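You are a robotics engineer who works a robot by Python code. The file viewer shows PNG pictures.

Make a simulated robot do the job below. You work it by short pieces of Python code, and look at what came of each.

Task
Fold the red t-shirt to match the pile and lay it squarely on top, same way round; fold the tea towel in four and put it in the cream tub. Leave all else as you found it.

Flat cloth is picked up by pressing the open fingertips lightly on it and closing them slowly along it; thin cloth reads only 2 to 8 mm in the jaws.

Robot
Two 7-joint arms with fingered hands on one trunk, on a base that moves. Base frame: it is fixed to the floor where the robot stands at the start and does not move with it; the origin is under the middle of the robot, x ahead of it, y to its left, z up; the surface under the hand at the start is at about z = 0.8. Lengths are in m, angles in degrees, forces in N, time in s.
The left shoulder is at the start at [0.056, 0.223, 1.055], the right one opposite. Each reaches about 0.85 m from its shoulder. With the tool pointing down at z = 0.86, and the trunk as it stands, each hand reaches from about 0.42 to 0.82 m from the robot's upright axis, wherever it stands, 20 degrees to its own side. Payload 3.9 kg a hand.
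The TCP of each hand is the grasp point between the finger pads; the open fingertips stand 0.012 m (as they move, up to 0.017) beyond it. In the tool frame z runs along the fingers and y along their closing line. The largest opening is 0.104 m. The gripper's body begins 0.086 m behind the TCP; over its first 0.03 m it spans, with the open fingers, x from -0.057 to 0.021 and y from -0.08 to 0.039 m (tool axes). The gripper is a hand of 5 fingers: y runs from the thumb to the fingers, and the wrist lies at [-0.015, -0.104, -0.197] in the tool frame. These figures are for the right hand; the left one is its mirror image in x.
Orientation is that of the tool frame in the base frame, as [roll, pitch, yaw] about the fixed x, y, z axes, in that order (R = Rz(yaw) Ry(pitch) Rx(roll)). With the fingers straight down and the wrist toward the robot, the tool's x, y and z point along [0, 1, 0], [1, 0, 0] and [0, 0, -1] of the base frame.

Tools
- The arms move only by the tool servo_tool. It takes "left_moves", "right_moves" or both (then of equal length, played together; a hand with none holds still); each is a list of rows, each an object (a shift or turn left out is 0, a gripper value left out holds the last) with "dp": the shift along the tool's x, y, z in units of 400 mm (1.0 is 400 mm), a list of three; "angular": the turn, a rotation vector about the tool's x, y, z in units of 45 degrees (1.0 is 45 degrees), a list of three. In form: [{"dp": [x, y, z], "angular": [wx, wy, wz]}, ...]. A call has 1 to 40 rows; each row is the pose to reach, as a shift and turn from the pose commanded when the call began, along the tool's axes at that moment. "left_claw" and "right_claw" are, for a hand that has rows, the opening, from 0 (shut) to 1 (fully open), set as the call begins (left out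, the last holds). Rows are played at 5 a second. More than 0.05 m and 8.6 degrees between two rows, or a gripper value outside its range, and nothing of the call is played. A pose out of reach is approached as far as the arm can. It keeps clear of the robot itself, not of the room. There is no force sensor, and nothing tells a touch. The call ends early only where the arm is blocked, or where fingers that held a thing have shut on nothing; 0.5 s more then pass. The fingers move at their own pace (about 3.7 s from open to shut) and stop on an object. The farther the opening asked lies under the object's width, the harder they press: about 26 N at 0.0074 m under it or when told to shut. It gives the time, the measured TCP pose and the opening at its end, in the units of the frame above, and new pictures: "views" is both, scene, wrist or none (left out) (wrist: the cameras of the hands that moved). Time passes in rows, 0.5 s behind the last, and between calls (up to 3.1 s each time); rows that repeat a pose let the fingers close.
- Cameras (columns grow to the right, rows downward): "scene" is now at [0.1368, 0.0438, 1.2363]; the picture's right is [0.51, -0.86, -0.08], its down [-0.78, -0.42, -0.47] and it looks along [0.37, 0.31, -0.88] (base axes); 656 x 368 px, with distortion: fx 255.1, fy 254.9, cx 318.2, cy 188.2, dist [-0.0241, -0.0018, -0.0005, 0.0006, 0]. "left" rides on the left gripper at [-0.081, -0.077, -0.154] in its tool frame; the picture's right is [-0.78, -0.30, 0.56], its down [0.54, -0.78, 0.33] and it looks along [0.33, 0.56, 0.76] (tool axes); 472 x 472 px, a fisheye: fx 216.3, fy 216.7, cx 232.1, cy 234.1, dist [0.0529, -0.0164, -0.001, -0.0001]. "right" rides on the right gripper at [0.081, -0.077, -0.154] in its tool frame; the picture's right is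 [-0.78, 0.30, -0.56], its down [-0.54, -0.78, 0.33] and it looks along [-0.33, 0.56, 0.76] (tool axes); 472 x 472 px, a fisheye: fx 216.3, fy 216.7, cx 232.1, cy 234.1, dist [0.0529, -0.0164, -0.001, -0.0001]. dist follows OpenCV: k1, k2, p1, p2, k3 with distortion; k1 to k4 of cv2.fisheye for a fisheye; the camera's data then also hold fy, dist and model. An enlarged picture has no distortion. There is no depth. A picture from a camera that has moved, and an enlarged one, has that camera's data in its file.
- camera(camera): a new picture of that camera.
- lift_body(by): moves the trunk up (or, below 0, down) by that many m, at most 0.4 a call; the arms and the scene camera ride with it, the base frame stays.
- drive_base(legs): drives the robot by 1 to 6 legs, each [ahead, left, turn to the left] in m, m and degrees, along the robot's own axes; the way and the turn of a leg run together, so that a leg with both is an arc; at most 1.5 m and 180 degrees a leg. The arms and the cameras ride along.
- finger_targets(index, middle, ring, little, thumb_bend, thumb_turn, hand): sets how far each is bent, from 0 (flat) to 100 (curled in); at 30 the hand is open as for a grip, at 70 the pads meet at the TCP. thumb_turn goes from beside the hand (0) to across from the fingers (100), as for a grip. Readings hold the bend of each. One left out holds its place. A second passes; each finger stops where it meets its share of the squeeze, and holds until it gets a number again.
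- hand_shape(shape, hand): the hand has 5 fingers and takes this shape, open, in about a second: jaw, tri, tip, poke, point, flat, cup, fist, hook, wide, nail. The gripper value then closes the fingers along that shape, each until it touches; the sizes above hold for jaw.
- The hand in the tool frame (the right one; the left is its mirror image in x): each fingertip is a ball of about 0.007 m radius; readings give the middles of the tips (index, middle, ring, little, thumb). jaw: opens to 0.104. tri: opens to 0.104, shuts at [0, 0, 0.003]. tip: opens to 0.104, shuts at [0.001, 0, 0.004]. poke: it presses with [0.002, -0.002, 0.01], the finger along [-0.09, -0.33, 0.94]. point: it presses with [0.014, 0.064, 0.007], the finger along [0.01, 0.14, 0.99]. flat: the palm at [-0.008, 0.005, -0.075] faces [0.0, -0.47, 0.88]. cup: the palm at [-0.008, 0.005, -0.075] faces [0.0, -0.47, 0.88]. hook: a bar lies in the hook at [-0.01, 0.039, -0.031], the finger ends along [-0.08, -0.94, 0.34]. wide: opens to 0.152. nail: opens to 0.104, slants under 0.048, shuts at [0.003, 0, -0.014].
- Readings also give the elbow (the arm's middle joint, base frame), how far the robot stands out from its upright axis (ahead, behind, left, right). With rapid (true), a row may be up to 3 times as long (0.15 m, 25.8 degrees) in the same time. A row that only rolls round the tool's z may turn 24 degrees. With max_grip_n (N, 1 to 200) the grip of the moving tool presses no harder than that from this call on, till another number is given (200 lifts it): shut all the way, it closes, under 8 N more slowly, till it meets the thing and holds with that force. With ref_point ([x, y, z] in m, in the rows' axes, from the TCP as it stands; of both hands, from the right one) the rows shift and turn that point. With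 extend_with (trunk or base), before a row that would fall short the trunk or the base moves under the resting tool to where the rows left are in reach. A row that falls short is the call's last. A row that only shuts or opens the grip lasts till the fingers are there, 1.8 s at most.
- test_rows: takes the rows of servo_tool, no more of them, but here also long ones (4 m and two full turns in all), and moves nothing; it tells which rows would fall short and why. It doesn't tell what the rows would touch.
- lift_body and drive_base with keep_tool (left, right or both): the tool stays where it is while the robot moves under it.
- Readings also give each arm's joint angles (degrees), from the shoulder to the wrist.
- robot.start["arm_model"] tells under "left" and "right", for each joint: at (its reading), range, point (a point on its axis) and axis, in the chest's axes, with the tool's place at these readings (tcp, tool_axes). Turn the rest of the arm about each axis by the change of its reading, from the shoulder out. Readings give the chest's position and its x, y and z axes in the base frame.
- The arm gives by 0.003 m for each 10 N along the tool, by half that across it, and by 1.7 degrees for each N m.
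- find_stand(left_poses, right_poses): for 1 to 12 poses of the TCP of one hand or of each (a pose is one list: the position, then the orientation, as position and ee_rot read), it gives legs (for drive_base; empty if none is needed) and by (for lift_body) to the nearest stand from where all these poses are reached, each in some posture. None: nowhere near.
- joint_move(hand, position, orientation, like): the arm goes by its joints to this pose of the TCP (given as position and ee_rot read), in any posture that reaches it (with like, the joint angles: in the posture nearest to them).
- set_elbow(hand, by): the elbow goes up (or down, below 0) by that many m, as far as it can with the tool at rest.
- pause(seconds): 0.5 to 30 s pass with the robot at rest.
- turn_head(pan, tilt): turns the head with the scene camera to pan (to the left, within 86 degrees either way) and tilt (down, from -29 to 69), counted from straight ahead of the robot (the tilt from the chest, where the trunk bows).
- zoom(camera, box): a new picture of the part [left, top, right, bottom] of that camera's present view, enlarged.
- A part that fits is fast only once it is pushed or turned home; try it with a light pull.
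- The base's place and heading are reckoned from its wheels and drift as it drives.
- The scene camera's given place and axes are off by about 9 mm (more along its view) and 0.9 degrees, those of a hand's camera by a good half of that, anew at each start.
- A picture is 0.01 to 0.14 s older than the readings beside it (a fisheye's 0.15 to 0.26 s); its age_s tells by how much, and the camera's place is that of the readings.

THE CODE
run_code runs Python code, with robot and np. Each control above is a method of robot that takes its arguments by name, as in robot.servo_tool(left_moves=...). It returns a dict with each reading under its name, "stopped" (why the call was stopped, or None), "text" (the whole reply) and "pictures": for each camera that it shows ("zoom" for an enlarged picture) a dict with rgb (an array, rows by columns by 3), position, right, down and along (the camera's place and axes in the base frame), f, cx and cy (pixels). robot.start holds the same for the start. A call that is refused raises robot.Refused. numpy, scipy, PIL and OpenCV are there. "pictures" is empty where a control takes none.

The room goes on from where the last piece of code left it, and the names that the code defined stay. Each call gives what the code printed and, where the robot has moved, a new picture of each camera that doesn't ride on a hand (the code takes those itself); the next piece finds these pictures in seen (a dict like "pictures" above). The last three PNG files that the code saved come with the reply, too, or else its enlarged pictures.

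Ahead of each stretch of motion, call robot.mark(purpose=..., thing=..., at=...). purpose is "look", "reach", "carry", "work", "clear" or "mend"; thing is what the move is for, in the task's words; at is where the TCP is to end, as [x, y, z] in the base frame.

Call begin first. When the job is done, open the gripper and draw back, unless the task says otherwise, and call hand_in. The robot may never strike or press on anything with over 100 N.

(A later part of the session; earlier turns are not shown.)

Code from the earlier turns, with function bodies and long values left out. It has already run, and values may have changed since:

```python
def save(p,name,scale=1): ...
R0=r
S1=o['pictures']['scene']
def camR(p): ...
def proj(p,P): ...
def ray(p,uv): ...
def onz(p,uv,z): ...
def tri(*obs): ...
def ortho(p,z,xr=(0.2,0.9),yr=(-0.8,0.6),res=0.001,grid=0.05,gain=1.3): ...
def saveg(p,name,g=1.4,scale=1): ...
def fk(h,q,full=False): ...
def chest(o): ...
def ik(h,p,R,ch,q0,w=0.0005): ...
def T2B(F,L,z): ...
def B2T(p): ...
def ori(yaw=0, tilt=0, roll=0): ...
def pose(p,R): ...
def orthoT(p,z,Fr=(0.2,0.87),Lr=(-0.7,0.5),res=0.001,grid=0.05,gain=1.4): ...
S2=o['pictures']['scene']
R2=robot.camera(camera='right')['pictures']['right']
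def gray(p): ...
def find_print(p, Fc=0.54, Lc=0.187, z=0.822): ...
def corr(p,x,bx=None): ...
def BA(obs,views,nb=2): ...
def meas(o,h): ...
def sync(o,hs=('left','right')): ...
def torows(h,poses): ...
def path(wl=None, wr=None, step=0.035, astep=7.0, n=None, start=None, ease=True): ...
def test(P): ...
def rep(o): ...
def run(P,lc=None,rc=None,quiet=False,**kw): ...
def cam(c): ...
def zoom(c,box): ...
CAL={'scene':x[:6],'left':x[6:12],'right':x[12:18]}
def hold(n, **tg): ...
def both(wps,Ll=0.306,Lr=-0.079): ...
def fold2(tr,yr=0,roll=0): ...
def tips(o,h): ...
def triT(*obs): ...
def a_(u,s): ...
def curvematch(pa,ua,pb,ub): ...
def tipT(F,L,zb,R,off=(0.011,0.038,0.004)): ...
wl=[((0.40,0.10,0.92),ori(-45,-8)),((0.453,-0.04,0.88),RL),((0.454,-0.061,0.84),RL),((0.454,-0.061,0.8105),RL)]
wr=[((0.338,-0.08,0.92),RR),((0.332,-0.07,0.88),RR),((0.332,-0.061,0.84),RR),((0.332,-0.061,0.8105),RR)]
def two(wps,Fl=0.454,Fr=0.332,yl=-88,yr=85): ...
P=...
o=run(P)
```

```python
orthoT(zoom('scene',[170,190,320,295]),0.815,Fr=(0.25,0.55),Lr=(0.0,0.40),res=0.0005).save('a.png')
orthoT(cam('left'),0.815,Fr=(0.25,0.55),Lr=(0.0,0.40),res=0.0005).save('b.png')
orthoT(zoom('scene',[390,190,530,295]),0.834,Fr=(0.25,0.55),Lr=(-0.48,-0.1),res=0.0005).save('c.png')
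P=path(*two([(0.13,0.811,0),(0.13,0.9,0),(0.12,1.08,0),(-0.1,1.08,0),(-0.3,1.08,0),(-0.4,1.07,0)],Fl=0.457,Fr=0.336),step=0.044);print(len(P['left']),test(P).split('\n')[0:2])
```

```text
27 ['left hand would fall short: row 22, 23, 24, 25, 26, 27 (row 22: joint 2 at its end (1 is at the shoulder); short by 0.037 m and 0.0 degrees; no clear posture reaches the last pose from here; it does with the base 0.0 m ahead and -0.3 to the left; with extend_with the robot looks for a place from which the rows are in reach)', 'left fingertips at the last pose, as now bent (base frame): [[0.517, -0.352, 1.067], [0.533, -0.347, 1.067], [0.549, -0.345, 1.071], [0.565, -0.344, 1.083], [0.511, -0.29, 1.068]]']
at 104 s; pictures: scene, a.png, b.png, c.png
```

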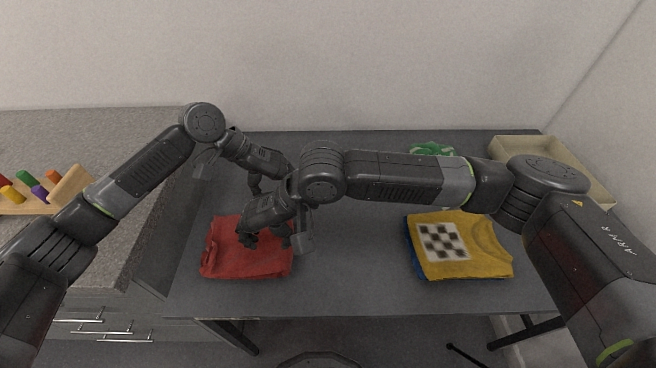

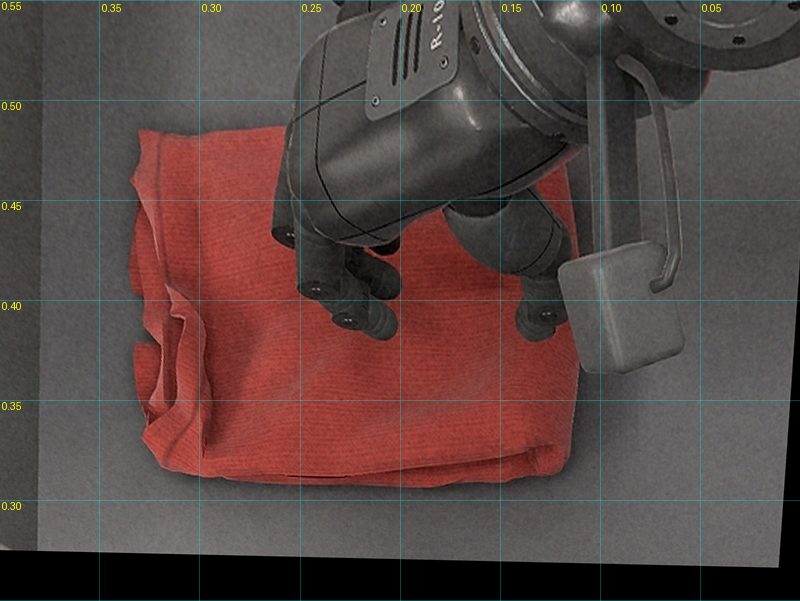

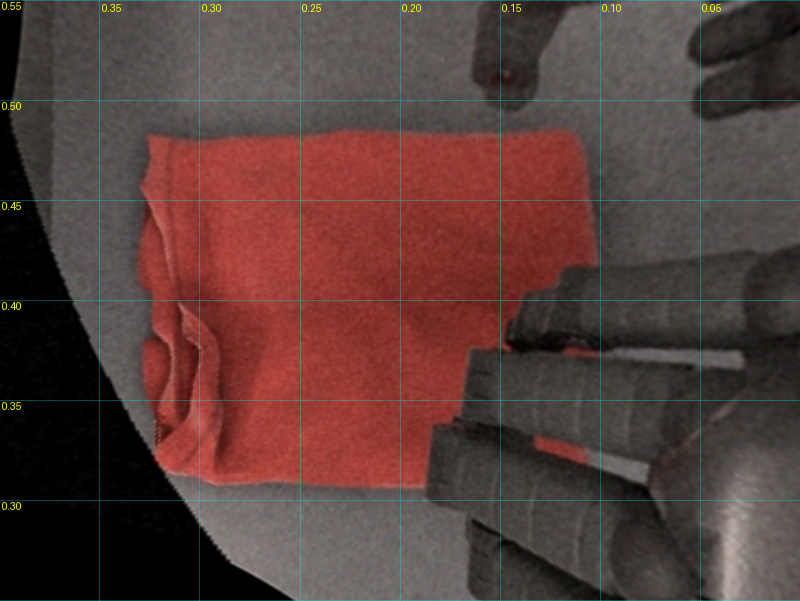

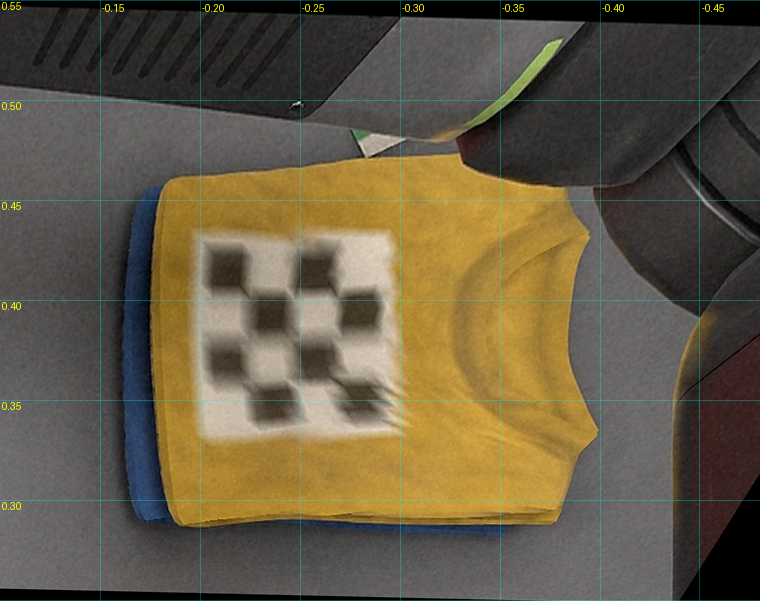

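```python
cS1=corr(S1,CAL['scene']);cR2=corr(R2,CAL['right']);cR0=corr(R0,CAL['right']);cS2=corr(S2,CAL['scene'])
print('foot',triT((cS1,a_((684,514),2)),(cS2,a_((904,668),2)),(cR2,a_((297,837),2))),B2T(onz(cS1,a_((684,514),2),0.01)).round(2))
print('hub',triT((cS1,a_((880,510),2)),(cR2,a_((507,897),2)),(cR0,a_((510,905),2))))
print('low hub',triT((cS1,a_((795,572),2)),(cR2,a_((418,838),2))))
print('table leg foot',B2T(onz(cS1,a_((736,472),2),0.0)).round(2))
print('wall base',B2T(onz(cS1,a_((870,555),2),0.0)).round(2))
print('softbox',[B2T(onz(cS1,a_((1245,418),2),z)).round(2) for z in (0.3,0.6,0.9,1.05)])
saveg(R2,'a.png',2.2,2);saveg(S1,'b.png',2,2)
```

```text
foot (array([ 0.156, -0.139,  0.838]), array([0.0903, 0.0345, 0.1123])) [ 0.28 -0.55  0.01]
hub (array([ 0.017, -0.566,  0.537]), array([0.0008, 0.0069, 0.0067]))
low hub (array([ 0.024, -0.555,  0.199]), array([0.004, 0.004]))
table leg foot [ 0.26 -0.74  0.  ]
wall base [-0.11 -0.82  0.  ]
softbox [array([-0.58, -1.65,  0.3 ]), array([-0.35, -1.15,  0.6 ]), array([-0.12, -0.64,  0.9 ]), array([-0.01, -0.39,  1.05])]
at 104 s; pictures: a.png, b.png
```

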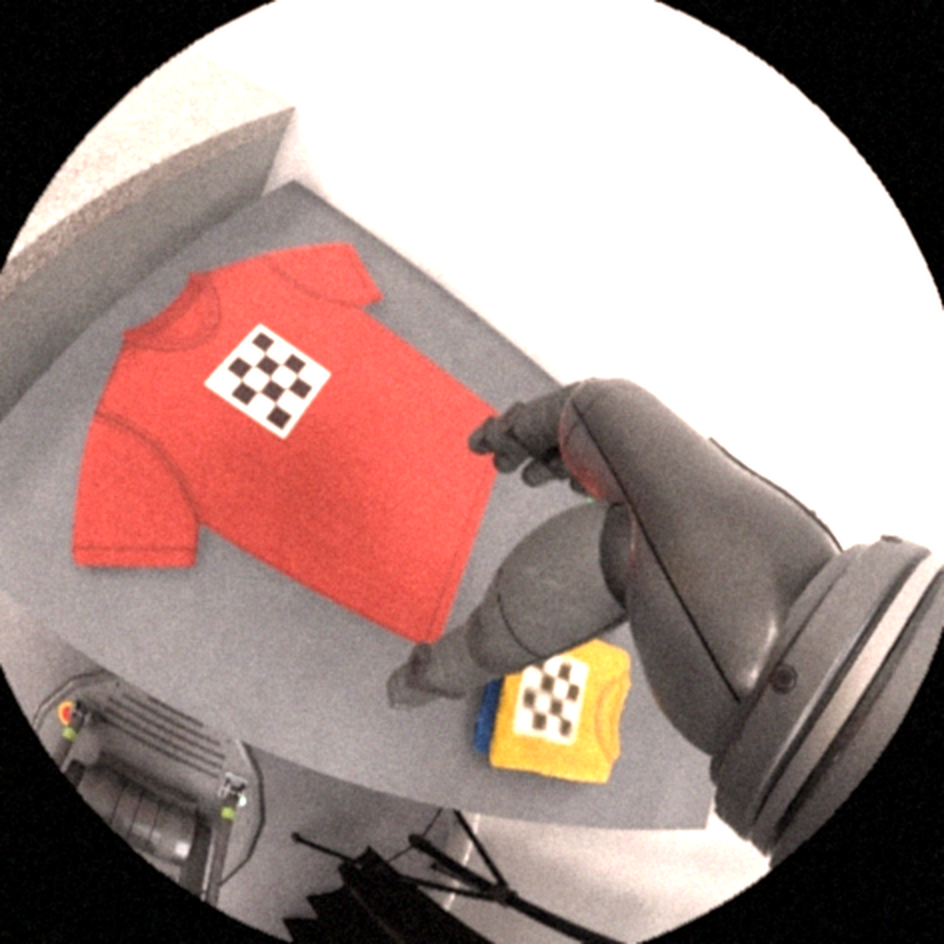

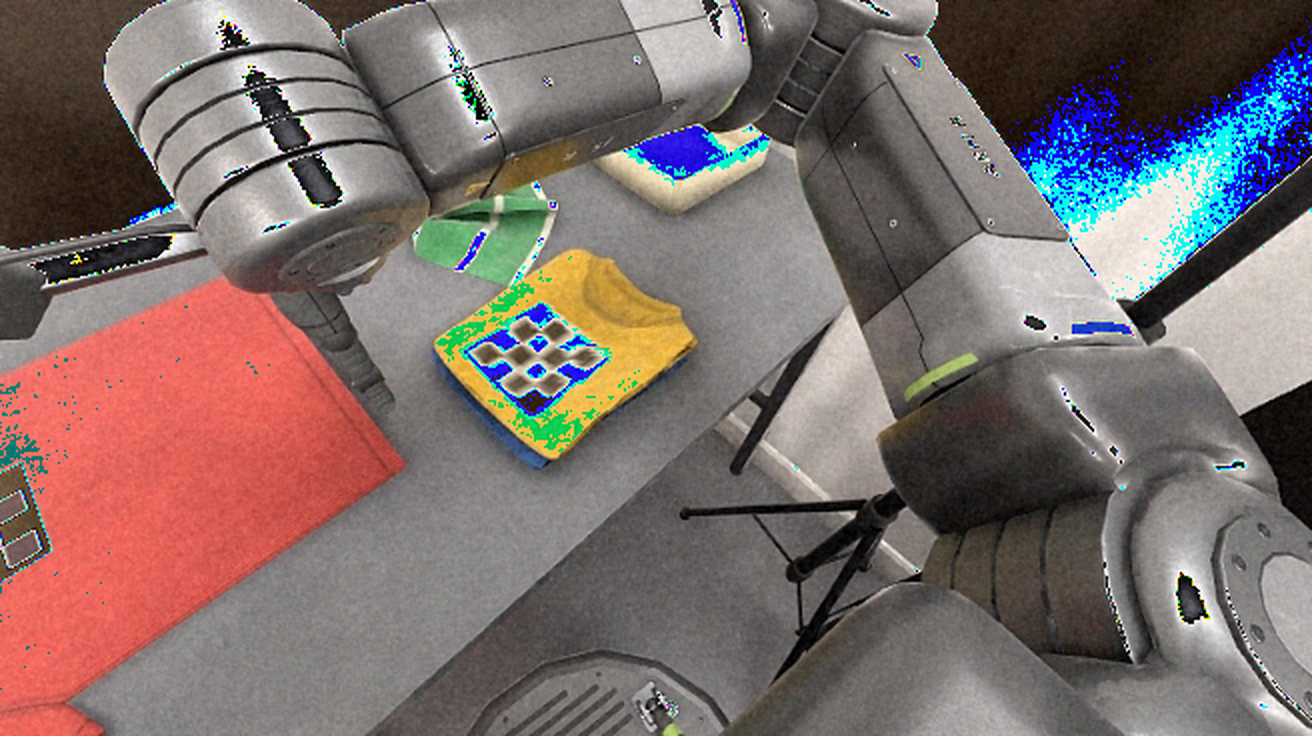

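```python
Rg=ori(88,3)
Q=path(None,[((0.396,0.133,0.812),Rg),((0.396,0.15,0.95),ori(88,0)),((0.39,0.1,1.09),ori(88,-5)),((0.38,-0.2,1.09),ori(88,-12)),((0.38,-0.41,1.07),ori(88,-20)),((0.38,-0.19,0.87),ori(88,-30))],step=0.045);print(len(Q['right']),test(Q).split('\n')[0])
robot.mark(purpose="reach",thing="red t-shirt: fold edge",at=list(T2B(0.396,0.133,0.812)))
wl=[((0.50,0.22,0.97),ori(-70)),((0.51,0.27,1.0),ori(-55)),((0.51,0.29,1.01),ori(-45))]
wr=[((0.36,0.137,0.895),ori(87,2)),((0.396,0.133,0.86),Rg),((0.396,0.133,0.8115),Rg)]
P=path(wl,wr,step=0.018);print(len(P['left']),test(P).split('\n')[0])
o=run(P,rc=0.53);print(tips(o,'right'))
saveg(zoom('right',[110,150,340,380]),'b.png',1.7,1.8)
saveg(zoom('scene',[190,190,340,295]),'c.png',1.5,2)
```

```text
Traceback (most recent call last):
  File "code53", line 3, in <module>
    Q=path(None,[((0.396,0.133,0.812),Rg),((0.396,0.15,0.95),ori(88,0)),((0.39,0.1,1.09),ori(88,-5)),((0.38,-0.2,1.09),ori(88,-12)),((0.38,-0.41,1.07),ori(88,-20)),((0.38,-0.19,0.87),ori(88,-30))],step=0.045);print(len(Q['right']),test(Q).split('\n')[0])
                                                                                                                                                                                                                                       ~~~~^^^
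  File "code11", line 30, in test
    return robot.test_rows(**{h+'_moves':torows(h,p) for h,p in P.items()})['text']
           ~~~~~~~~~~~~~~~^^^^^^^^^^^^^^^^^^^^^^^^^^^^^^^^^^^^^^^^^^^^^^^^^
Refused: the rows must be a list of 1 to 40 entries
at 104 s; pictures: none, as the robot has not moved
```

```python
def test(P):
    N=len(next(iter(P.values()))); k=int(np.ceil(N/40))
    return robot.test_rows(**{h+'_moves':torows(h,p[::-1][::k][::-1]) for h,p in P.items()})['text']
t_=test(Q).split('\n')[0];print(t_)
if 'every row' in t_:
    robot.mark(purpose="reach",thing="red t-shirt: fold edge",at=list(T2B(0.396,0.133,0.812)))
    wl=[((0.50,0.22,0.97),ori(-70)),((0.51,0.27,1.0),ori(-55)),((0.51,0.29,1.01),ori(-45))]
    wr=[((0.36,0.137,0.895),ori(87,2)),((0.396,0.133,0.86),Rg),((0.396,0.133,0.8115),Rg)]
    P=path(wl,wr,step=0.018);print(len(P['left']),test(P).split('\n')[0])
    o=run(P,rc=0.53);print(tips(o,'right'))
    saveg(zoom('right',[110,150,340,380]),'b.png',1.7,1.8)
    saveg(zoom('scene',[190,190,340,295]),'c.png',1.5,2)
```

```text
every row is in reach
15 every row is in reach
left T [0.5102 0.2891 1.0099] err mm [ 0.2 -0.9 -0.1] ang 0.2 w 0.0461 q [61.7, 49.3, -44.1, 95.7, 78.1, -76.9, -9.6] elbow [0.21 0.52 1.1 ]
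right T [0.3957 0.135  0.8174] err mm [-0.3  2.   5.9] ang 0.9 w 0.054 q [63.1, 19.4, -85.2, 88.5, 80.3, -46.5, -26.6] elbow [ 0.28 -0.26  1.05]
t 107.9 stopped None
right gap index 0.0691 middle 0.0706 z [0.0042 0.0026 0.0003 0.0028]
at 108 s; pictures: scene, b.png, c.png
```

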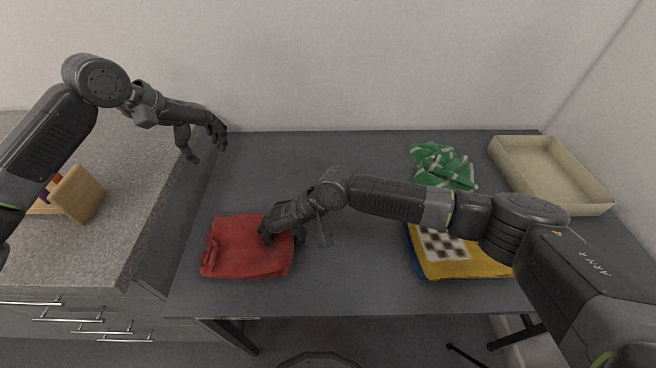

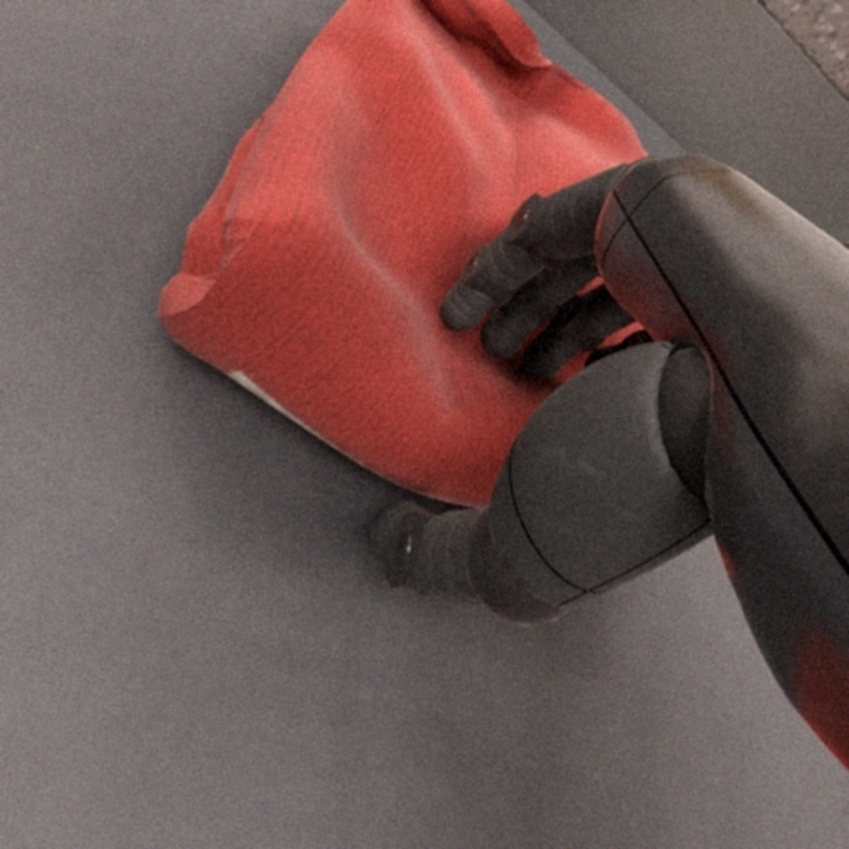

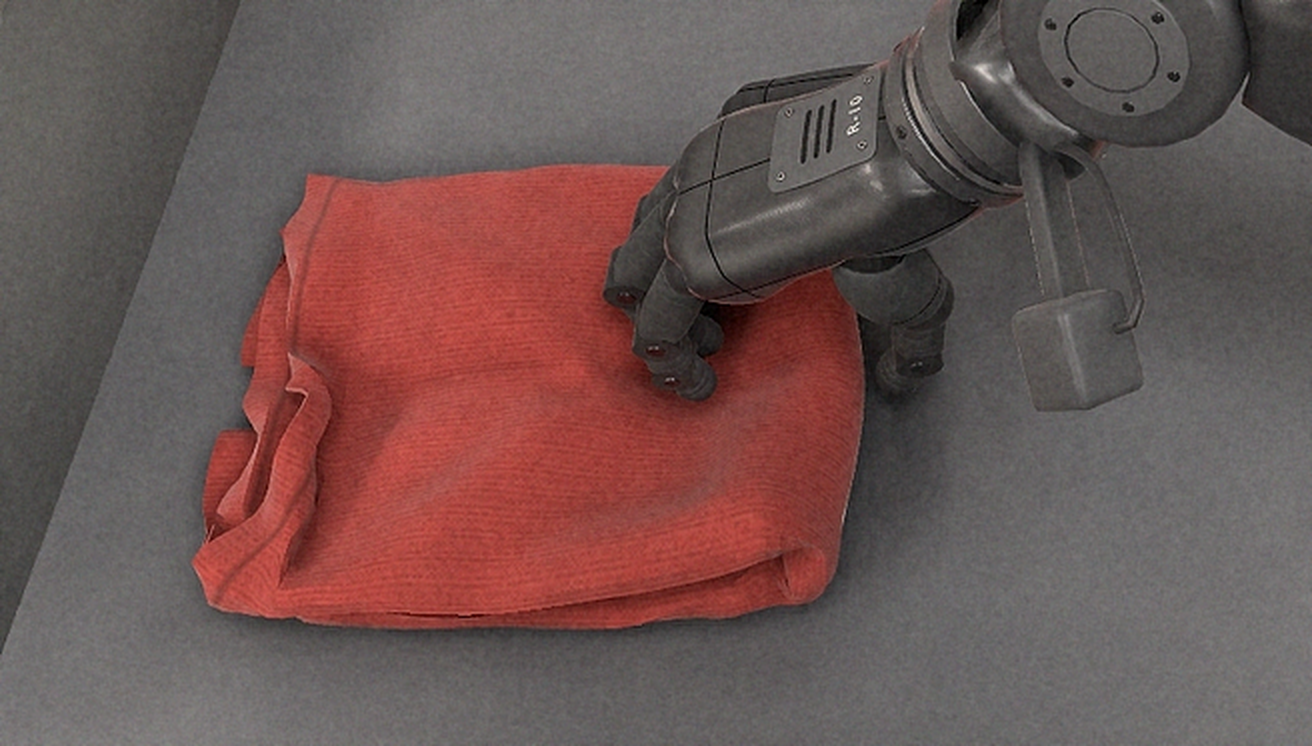

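```python
o=run(hold(11,right=(0.396,0.133,0.8135)),rc=0);print(tips(o,'right'))
saveg(zoom('right',[110,150,340,380]),'b.png',1.7,1.8)
saveg(zoom('scene',[190,190,340,295]),'c.png',1.5,2)
saveg(cam('left'),'a.png',1.5,2)
```

```text
left T [0.5101 0.2893 1.0097] err mm [ 0.1 -0.7 -0.3] ang 0.3 w 0.0461 q [61.7, 49.3, -44.1, 95.7, 78.1, -76.9, -9.6] elbow [0.21 0.52 1.1 ]
right T [0.3953 0.1359 0.8191] err mm [-0.7  2.9  5.6] ang 0.6 w 0.004 q [63.4, 19.2, -85.2, 88.6, 80.2, -47.0, -26.2] elbow [ 0.28 -0.26  1.05]
t 110.8 stopped None
right gap index 0.0169 middle 0.0174 z [ 0.0034  0.0028 -0.0004  0.003 ]
at 112 s; pictures: scene, b.png, c.png, a.png
```

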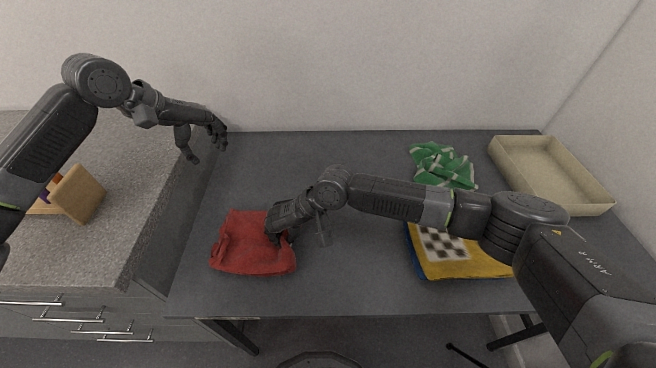

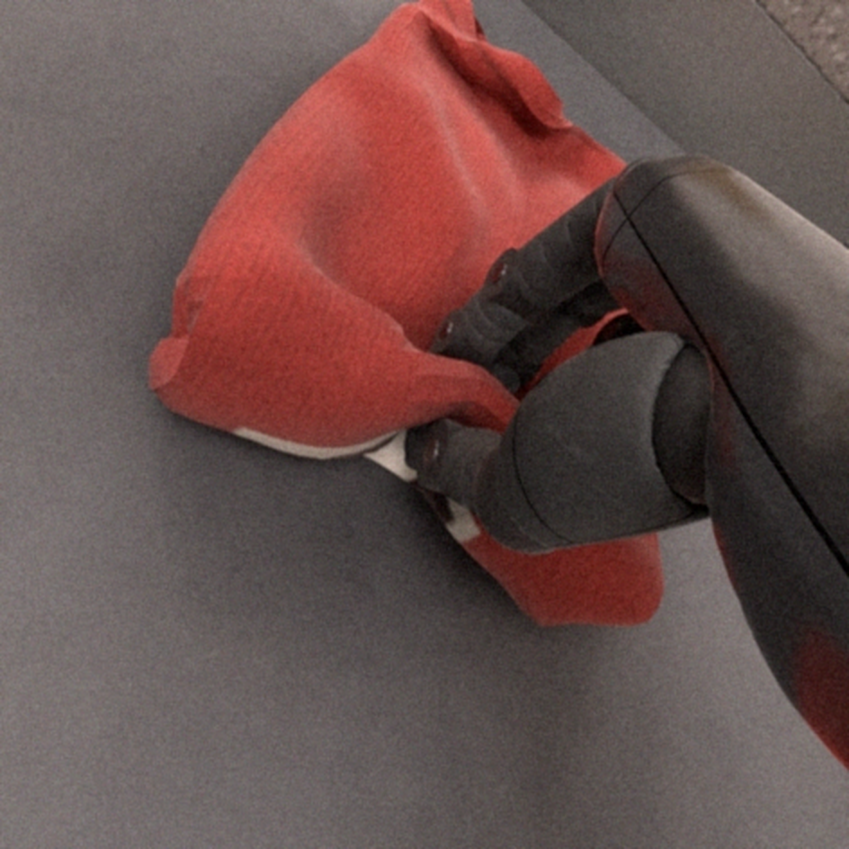

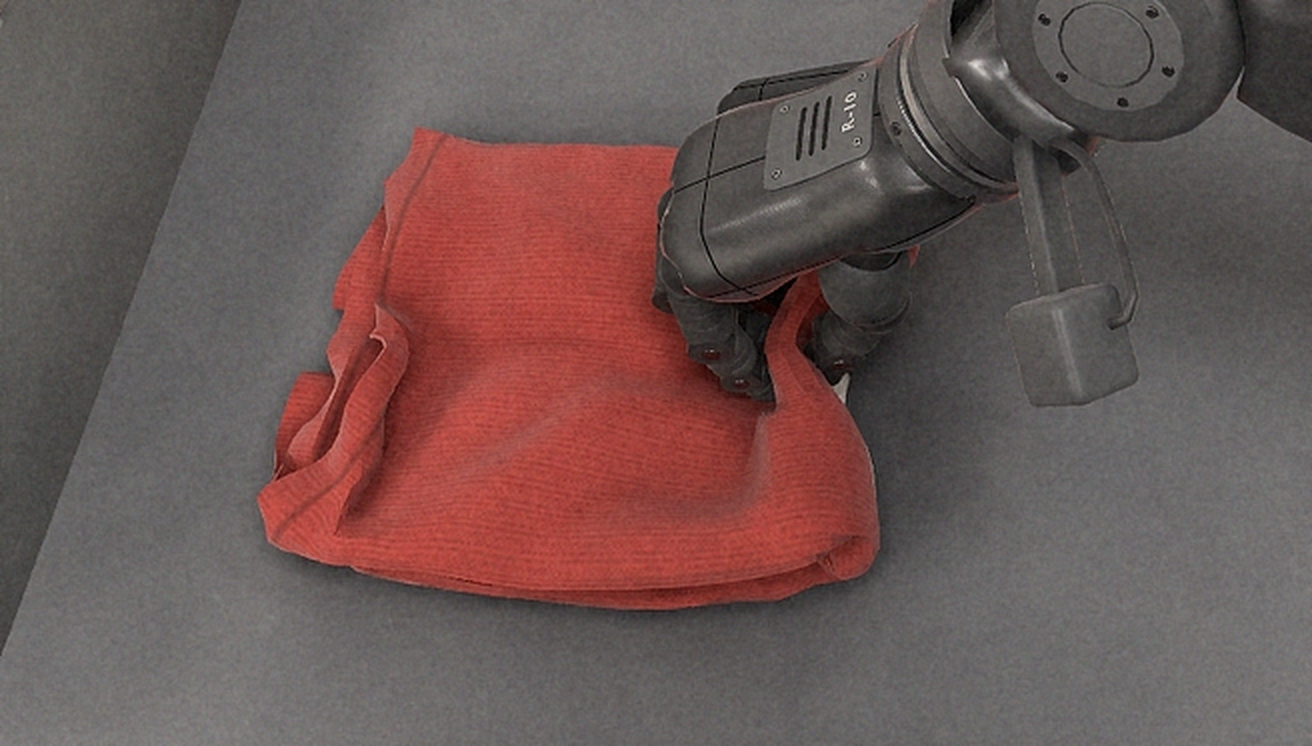

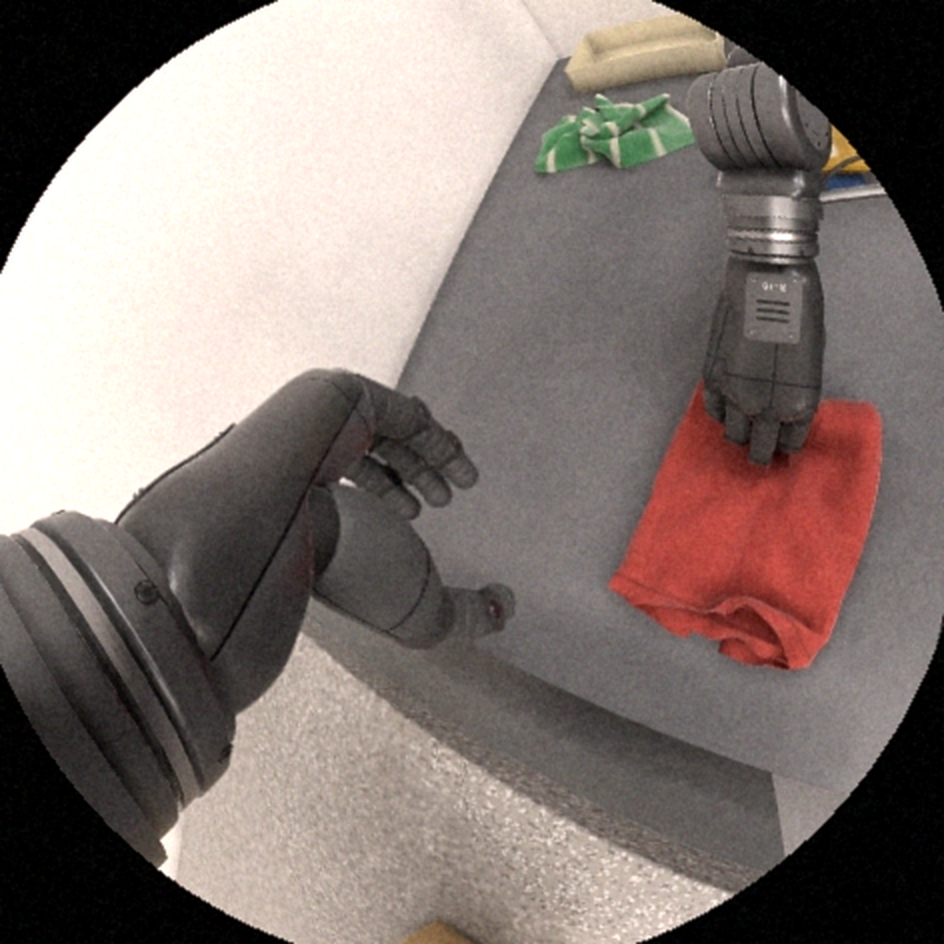

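```python
robot.mark(purpose="carry",thing="red t-shirt",at=list(T2B(0.38,-0.19,0.87)))
P=path(None,[((0.396,0.137,0.87),ori(88,2)),((0.396,0.15,0.97),ori(88,0)),((0.392,0.13,1.065),ori(88,-3))],step=0.022)
o=run(P);print(tips(o,'right'))
saveg(cam('right'),'b.png',1.5,1.8)
saveg(zoom('scene',[170,150,400,320]),'c.png',1.5,2)
saveg(cam('left'),'a.png',1.4,2)
```

```text
left T [0.5106 0.2894 1.0093] err mm [ 0.6 -0.6 -0.7] ang 0.2 w 0.0461 q [62.5, 49.9, -45.4, 95.9, 78.8, -76.1, -9.3] elbow [0.21 0.52 1.1 ]
right T [0.3917 0.1309 1.0655] err mm [-0.3  0.9  0.5] ang 0.2 w 0.0007 q [89.0, 17.3, -73.5, 96.0, 95.0, -72.1, -9.9] elbow [ 0.32 -0.25  1.19]
t 115.0 stopped None
right gap index 0.0163 middle 0.0166 z [0.0055 0.0034 0.0009 0.0031]
at 116 s; pictures: scene, b.png, c.png, a.png
```

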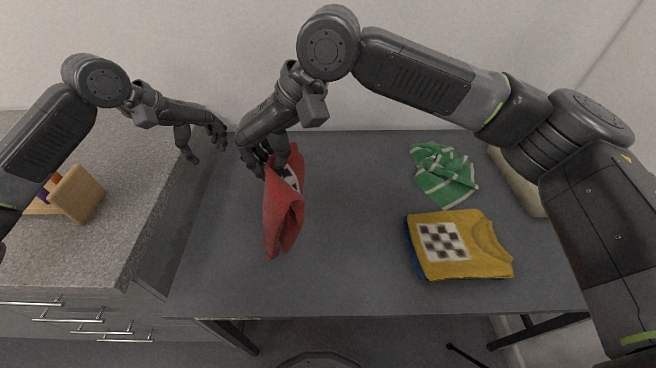

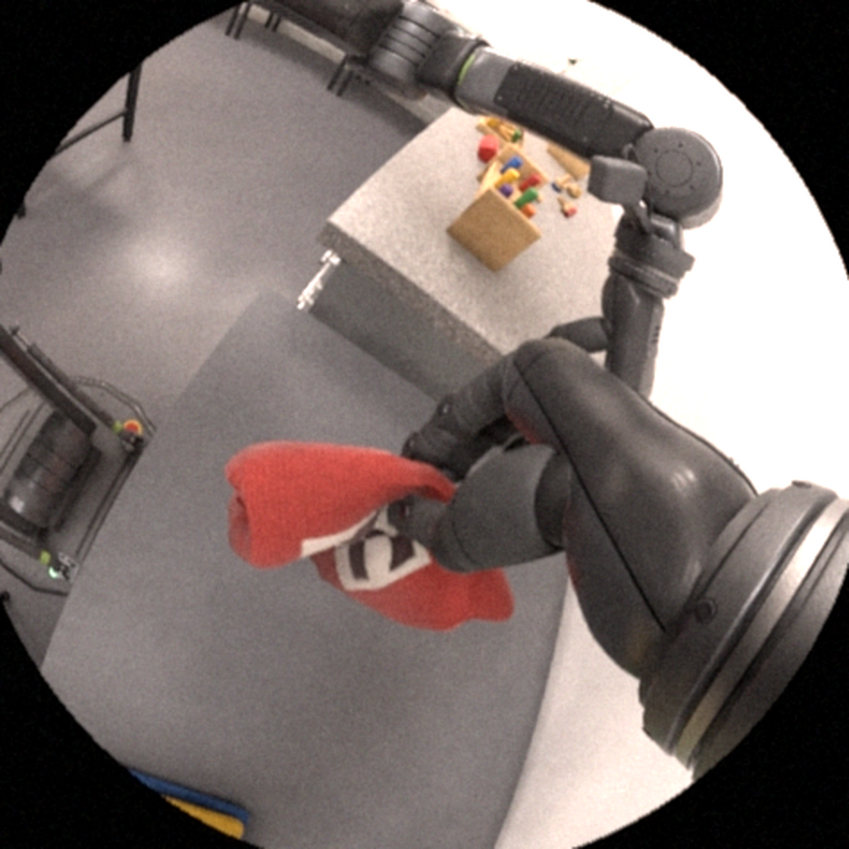

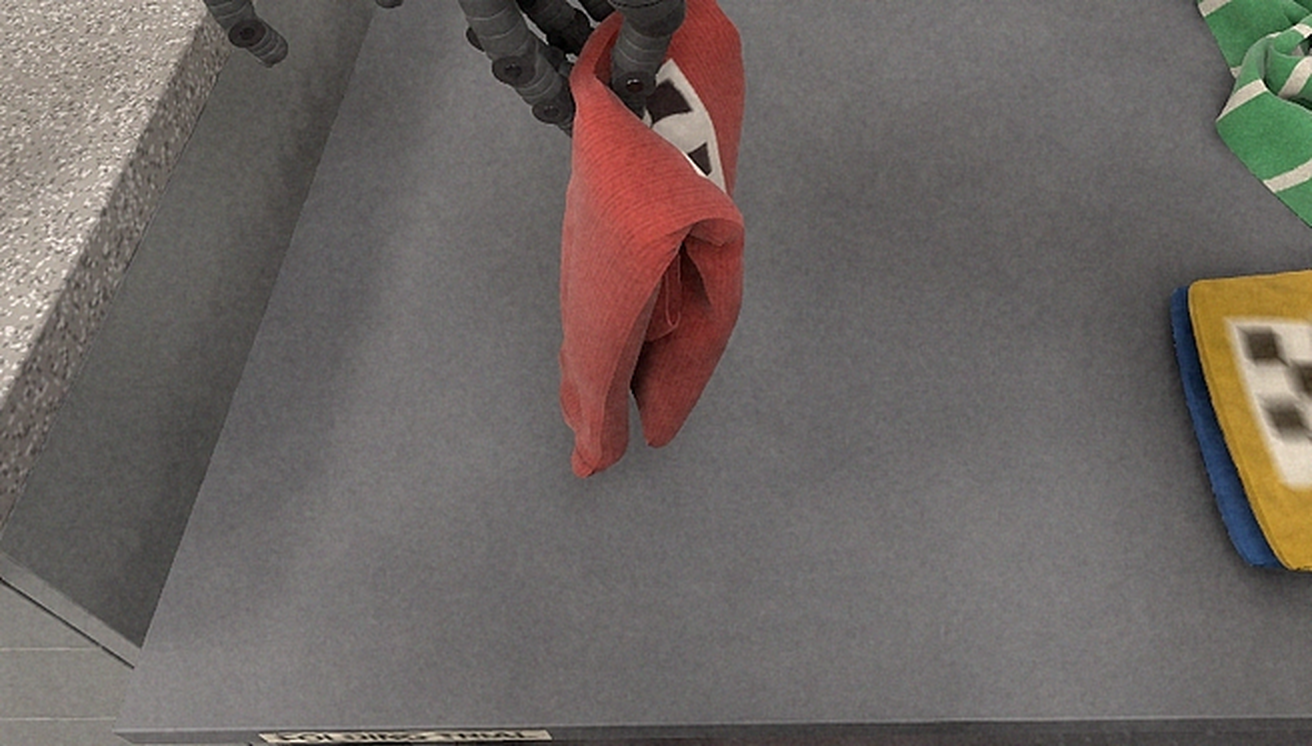

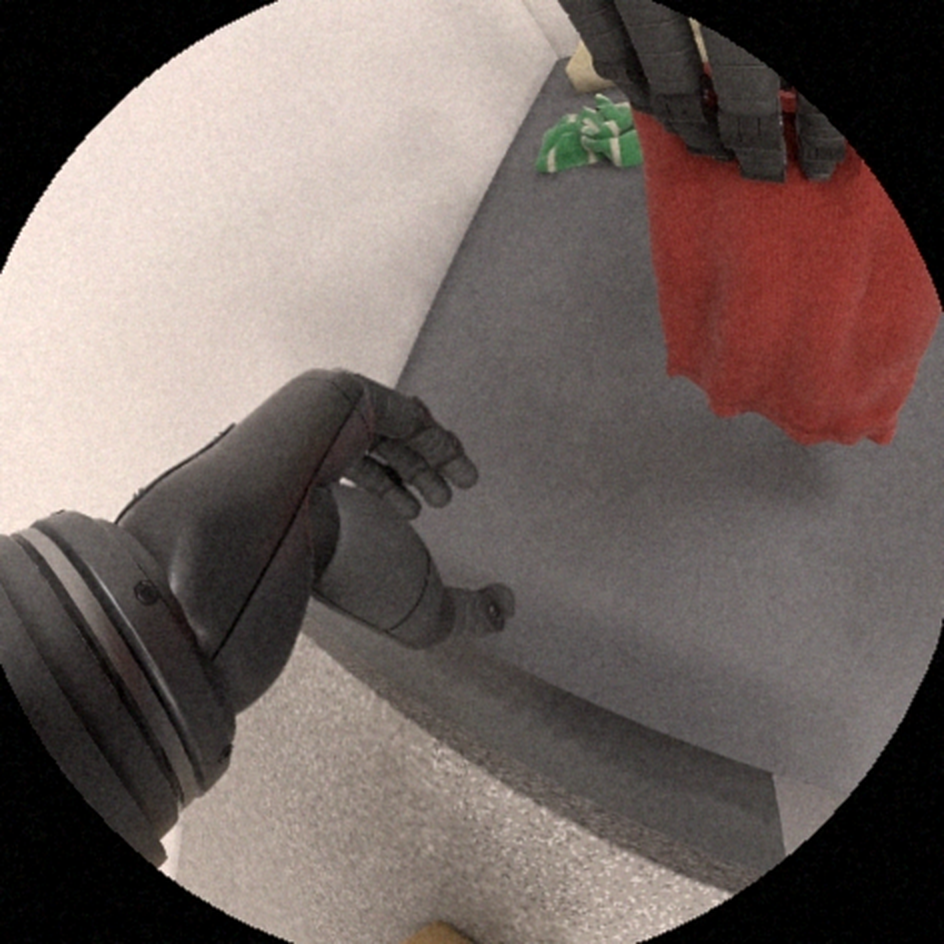

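```python
ZS=zoom('scene',[170,150,400,320]);CL=cam('left')
print('near hem',triT((ZS,a_((583,478),2)),(CL,a_((890,445),2))))
o=robot.turn_head(pan=-38,tilt=48)
S5=corr(o['pictures']['scene'],CAL['scene']);saveg(S5,'a.png',1.4,2)
ch=chest(o);q=np.array(o['right_joint angles'])
for p,R in [((0.38,-0.2,1.09),ori(88,-12)),((0.38,-0.42,1.07),ori(88,-20))]:
    q,e,a=ik('right',T2B(*p),R,ch,q);T_,A_,P_=fk('right',q,True);print(q.round(),B2T(ch[0]+ch[1]@P_[3]).round(2))
```

```text
near hem (array([0.322, 0.158, 0.881]), array([0.0001, 0.0001]))
[101.  63. -81. 106. 116. -87. -42.] [ 0.17 -0.45  1.22]
[ 105.   76.  -89.   85.  109. -100.  -75.] [ 0.1  -0.48  1.22]
at 118 s; pictures: scene, a.png
```

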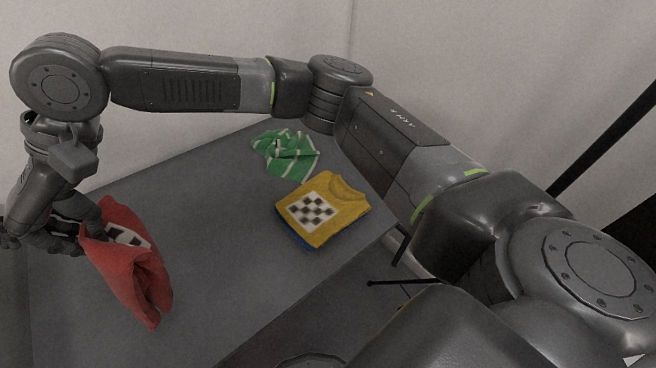

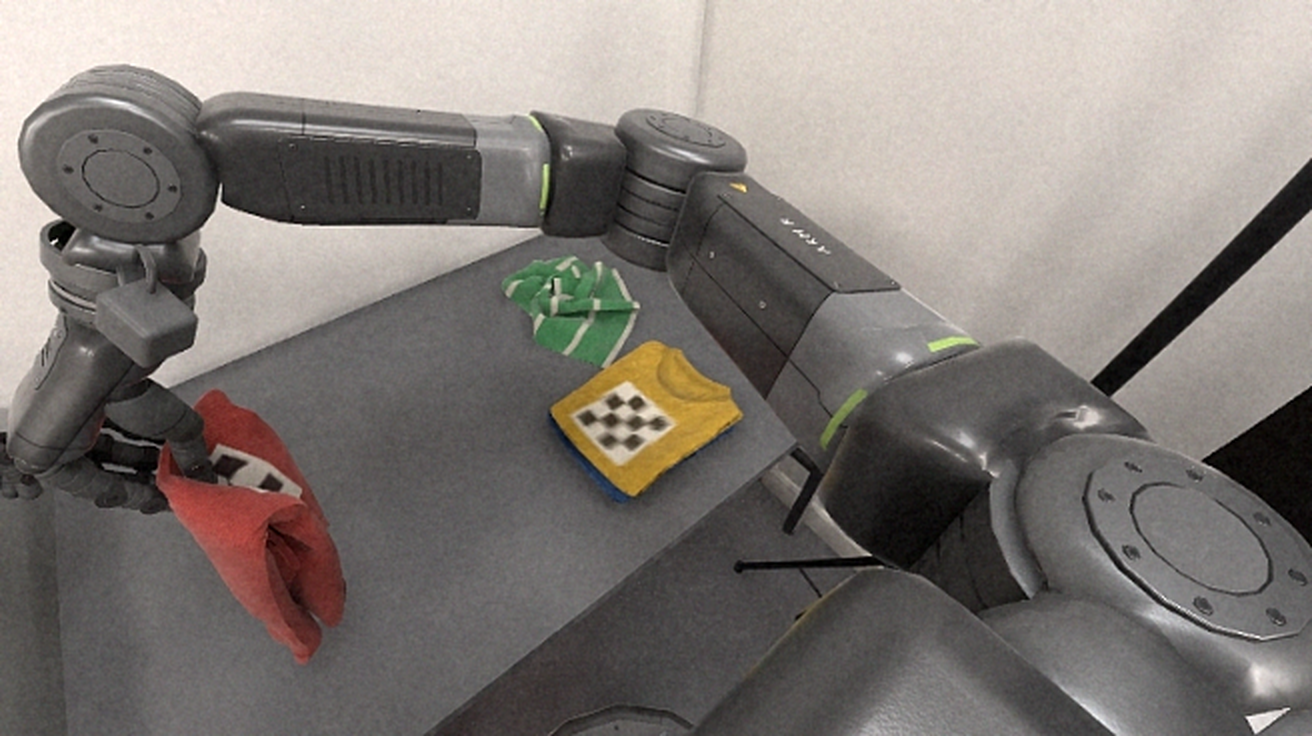

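```python
A=[];b=[]
for p,u in ((S5,a_((1250,245),2)),(cS1,a_((1270,225),2)),(cR2,a_((507,897),2)),(cR0,a_((510,905),2))):
    v=B2T(ray(p,u))[:2];v/=np.linalg.norm(v);n=np.array([-v[1],v[0]]);A.append(n);b.append(n@B2T(p['position'])[:2])
POLE=np.linalg.lstsq(np.array(A),np.array(b),rcond=None)[0];print('pole',POLE,np.array(A)@POLE-b)
P=path(None,[((0.385,-0.1,1.07),ori(89,-9)),((0.38,-0.32,1.065),ori(90,-16))],step=0.028)
o=run(P);print(tips(o,'right'),'elbow-pole',np.linalg.norm(B2T(o['right_elbow'])[:2]-POLE))
saveg(cam('scene'),'a.png',1.4,2);saveg(cam('right'),'b.png',1.4,2);saveg(cam('left'),'c.png',1.4,2)
```

```text
pole [ 0.0159723  -0.56428502] [-0.00242149  0.00365952 -0.00025083 -0.00107806]
left T [0.5107 0.2882 1.01  ] err mm [ 0.7 -1.8  0. ] ang 0.3 w 0.0461 q [62.2, 50.1, -45.1, 95.9, 79.0, -75.6, -9.6] elbow [0.2  0.52 1.1 ]
right T [ 0.3802 -0.3197  1.0649] err mm [ 0.2  0.3 -0.1] ang 0.2 w 0.0004 q [84.7, 71.2, -65.0, 97.6, 109.2, -98.6, -59.8] elbow [ 0.13 -0.47  1.19]
t 122.9 stopped None
right gap index 0.0173 middle 0.0167 z [0.005  0.0029 0.0009 0.0034] elbow-pole 0.1453501426574144
at 123 s; pictures: scene, a.png, b.png, c.png
```

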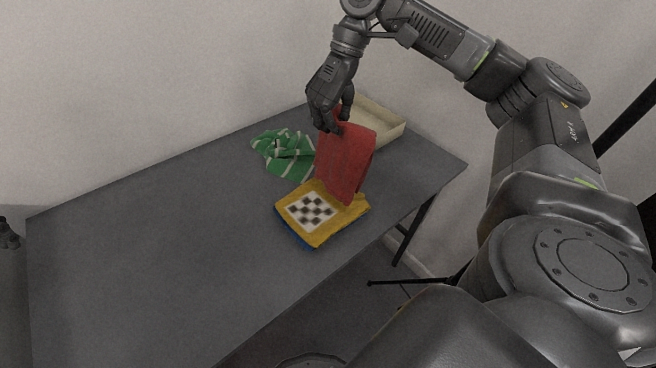

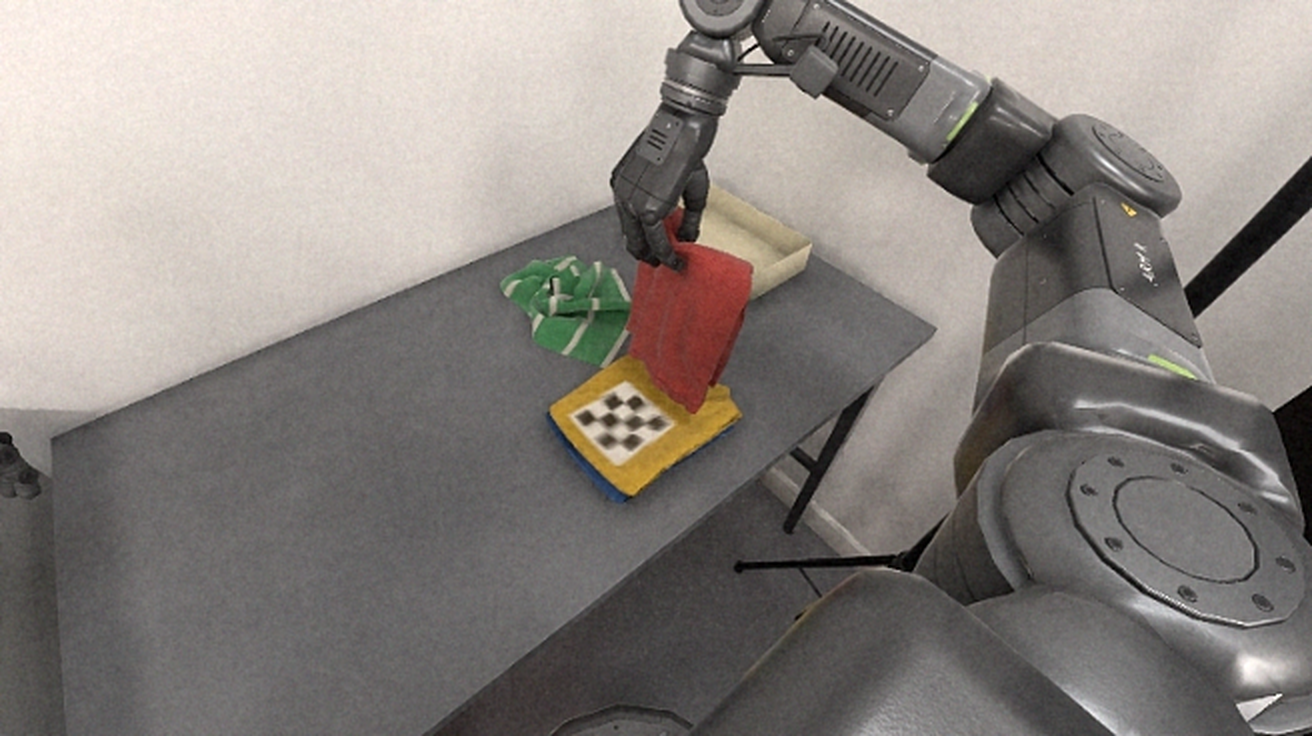

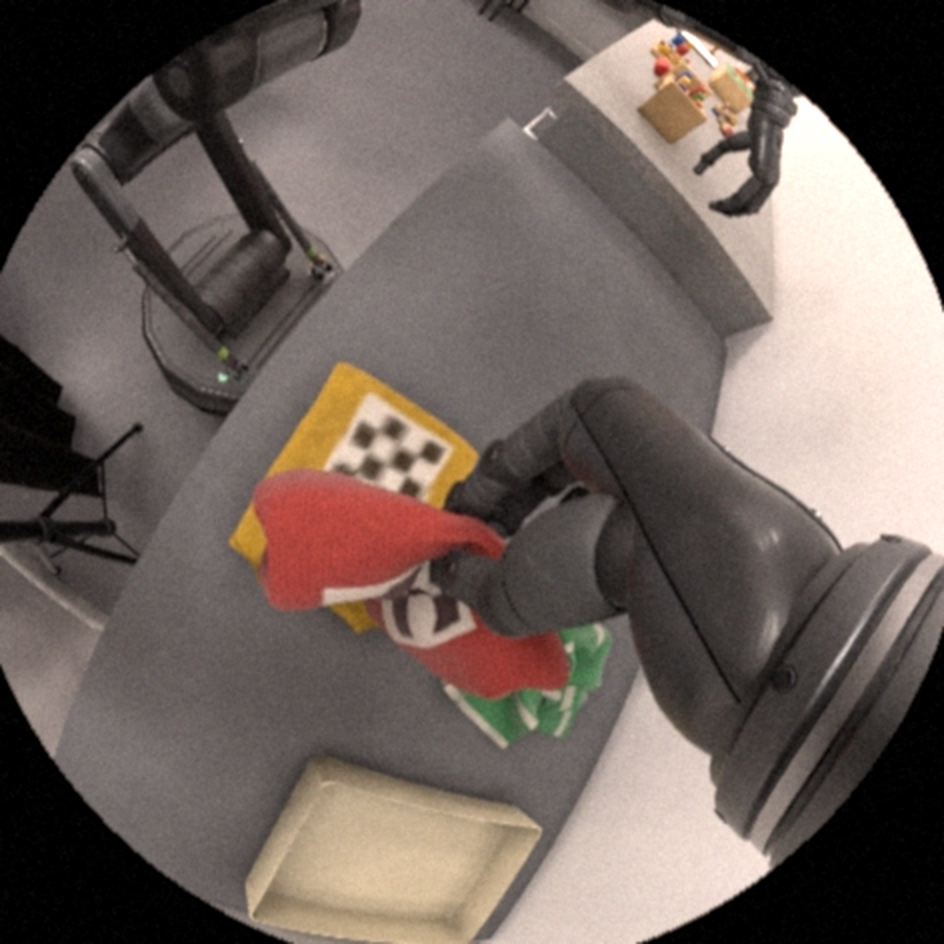

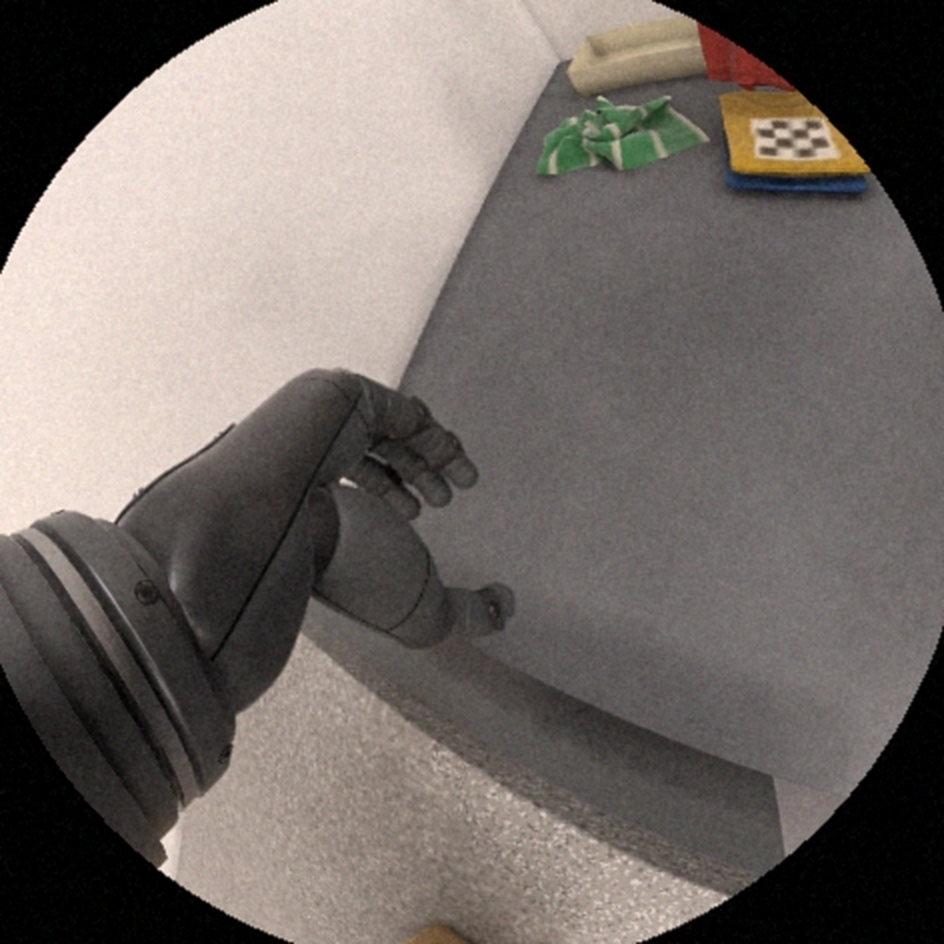

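```python
P=path(None,[((0.373,-0.405,1.052),ori(90,-20)),((0.372,-0.415,1.018),ori(90,-22)),((0.372,-0.36,1.0),ori(90,-26)),((0.372,-0.29,0.96),ori(90,-32)),((0.372,-0.245,0.915),ori(90,-36))],step=0.018)
t_=test(P).split('\n')[0];print(t_)
if 'every row' in t_:
    o=run(P);print(tips(o,'right'),'elbow-pole',np.linalg.norm(B2T(o['right_elbow'])[:2]-POLE))
    saveg(zoom('scene',[250,140,410,260]),'a.png',1.5,2);saveg(cam('right'),'b.png',1.4,2);saveg(zoom('left',[320,10,450,120]),'c.png',1.5,2)
```

```text
every row is in reach
left T [0.5107 0.2884 1.0097] err mm [ 0.7 -1.6 -0.3] ang 0.2 w 0.0461 q [62.2, 50.1, -45.1, 95.9, 78.9, -75.6, -9.5] elbow [0.2  0.52 1.1 ]
right T [ 0.3724 -0.2444  0.9153] err mm [0.4 0.6 0.3] ang 0.3 w 0.0004 q [74.6, 59.0, -79.4, 111.4, 81.3, -88.5, -38.5] elbow [ 0.18 -0.44  1.14]
t 128.4 stopped None
right gap index 0.0173 middle 0.0167 z [0.005  0.0029 0.0005 0.0034] elbow-pole 0.2093923685186517
at 128 s; pictures: scene, a.png, b.png, c.png
```

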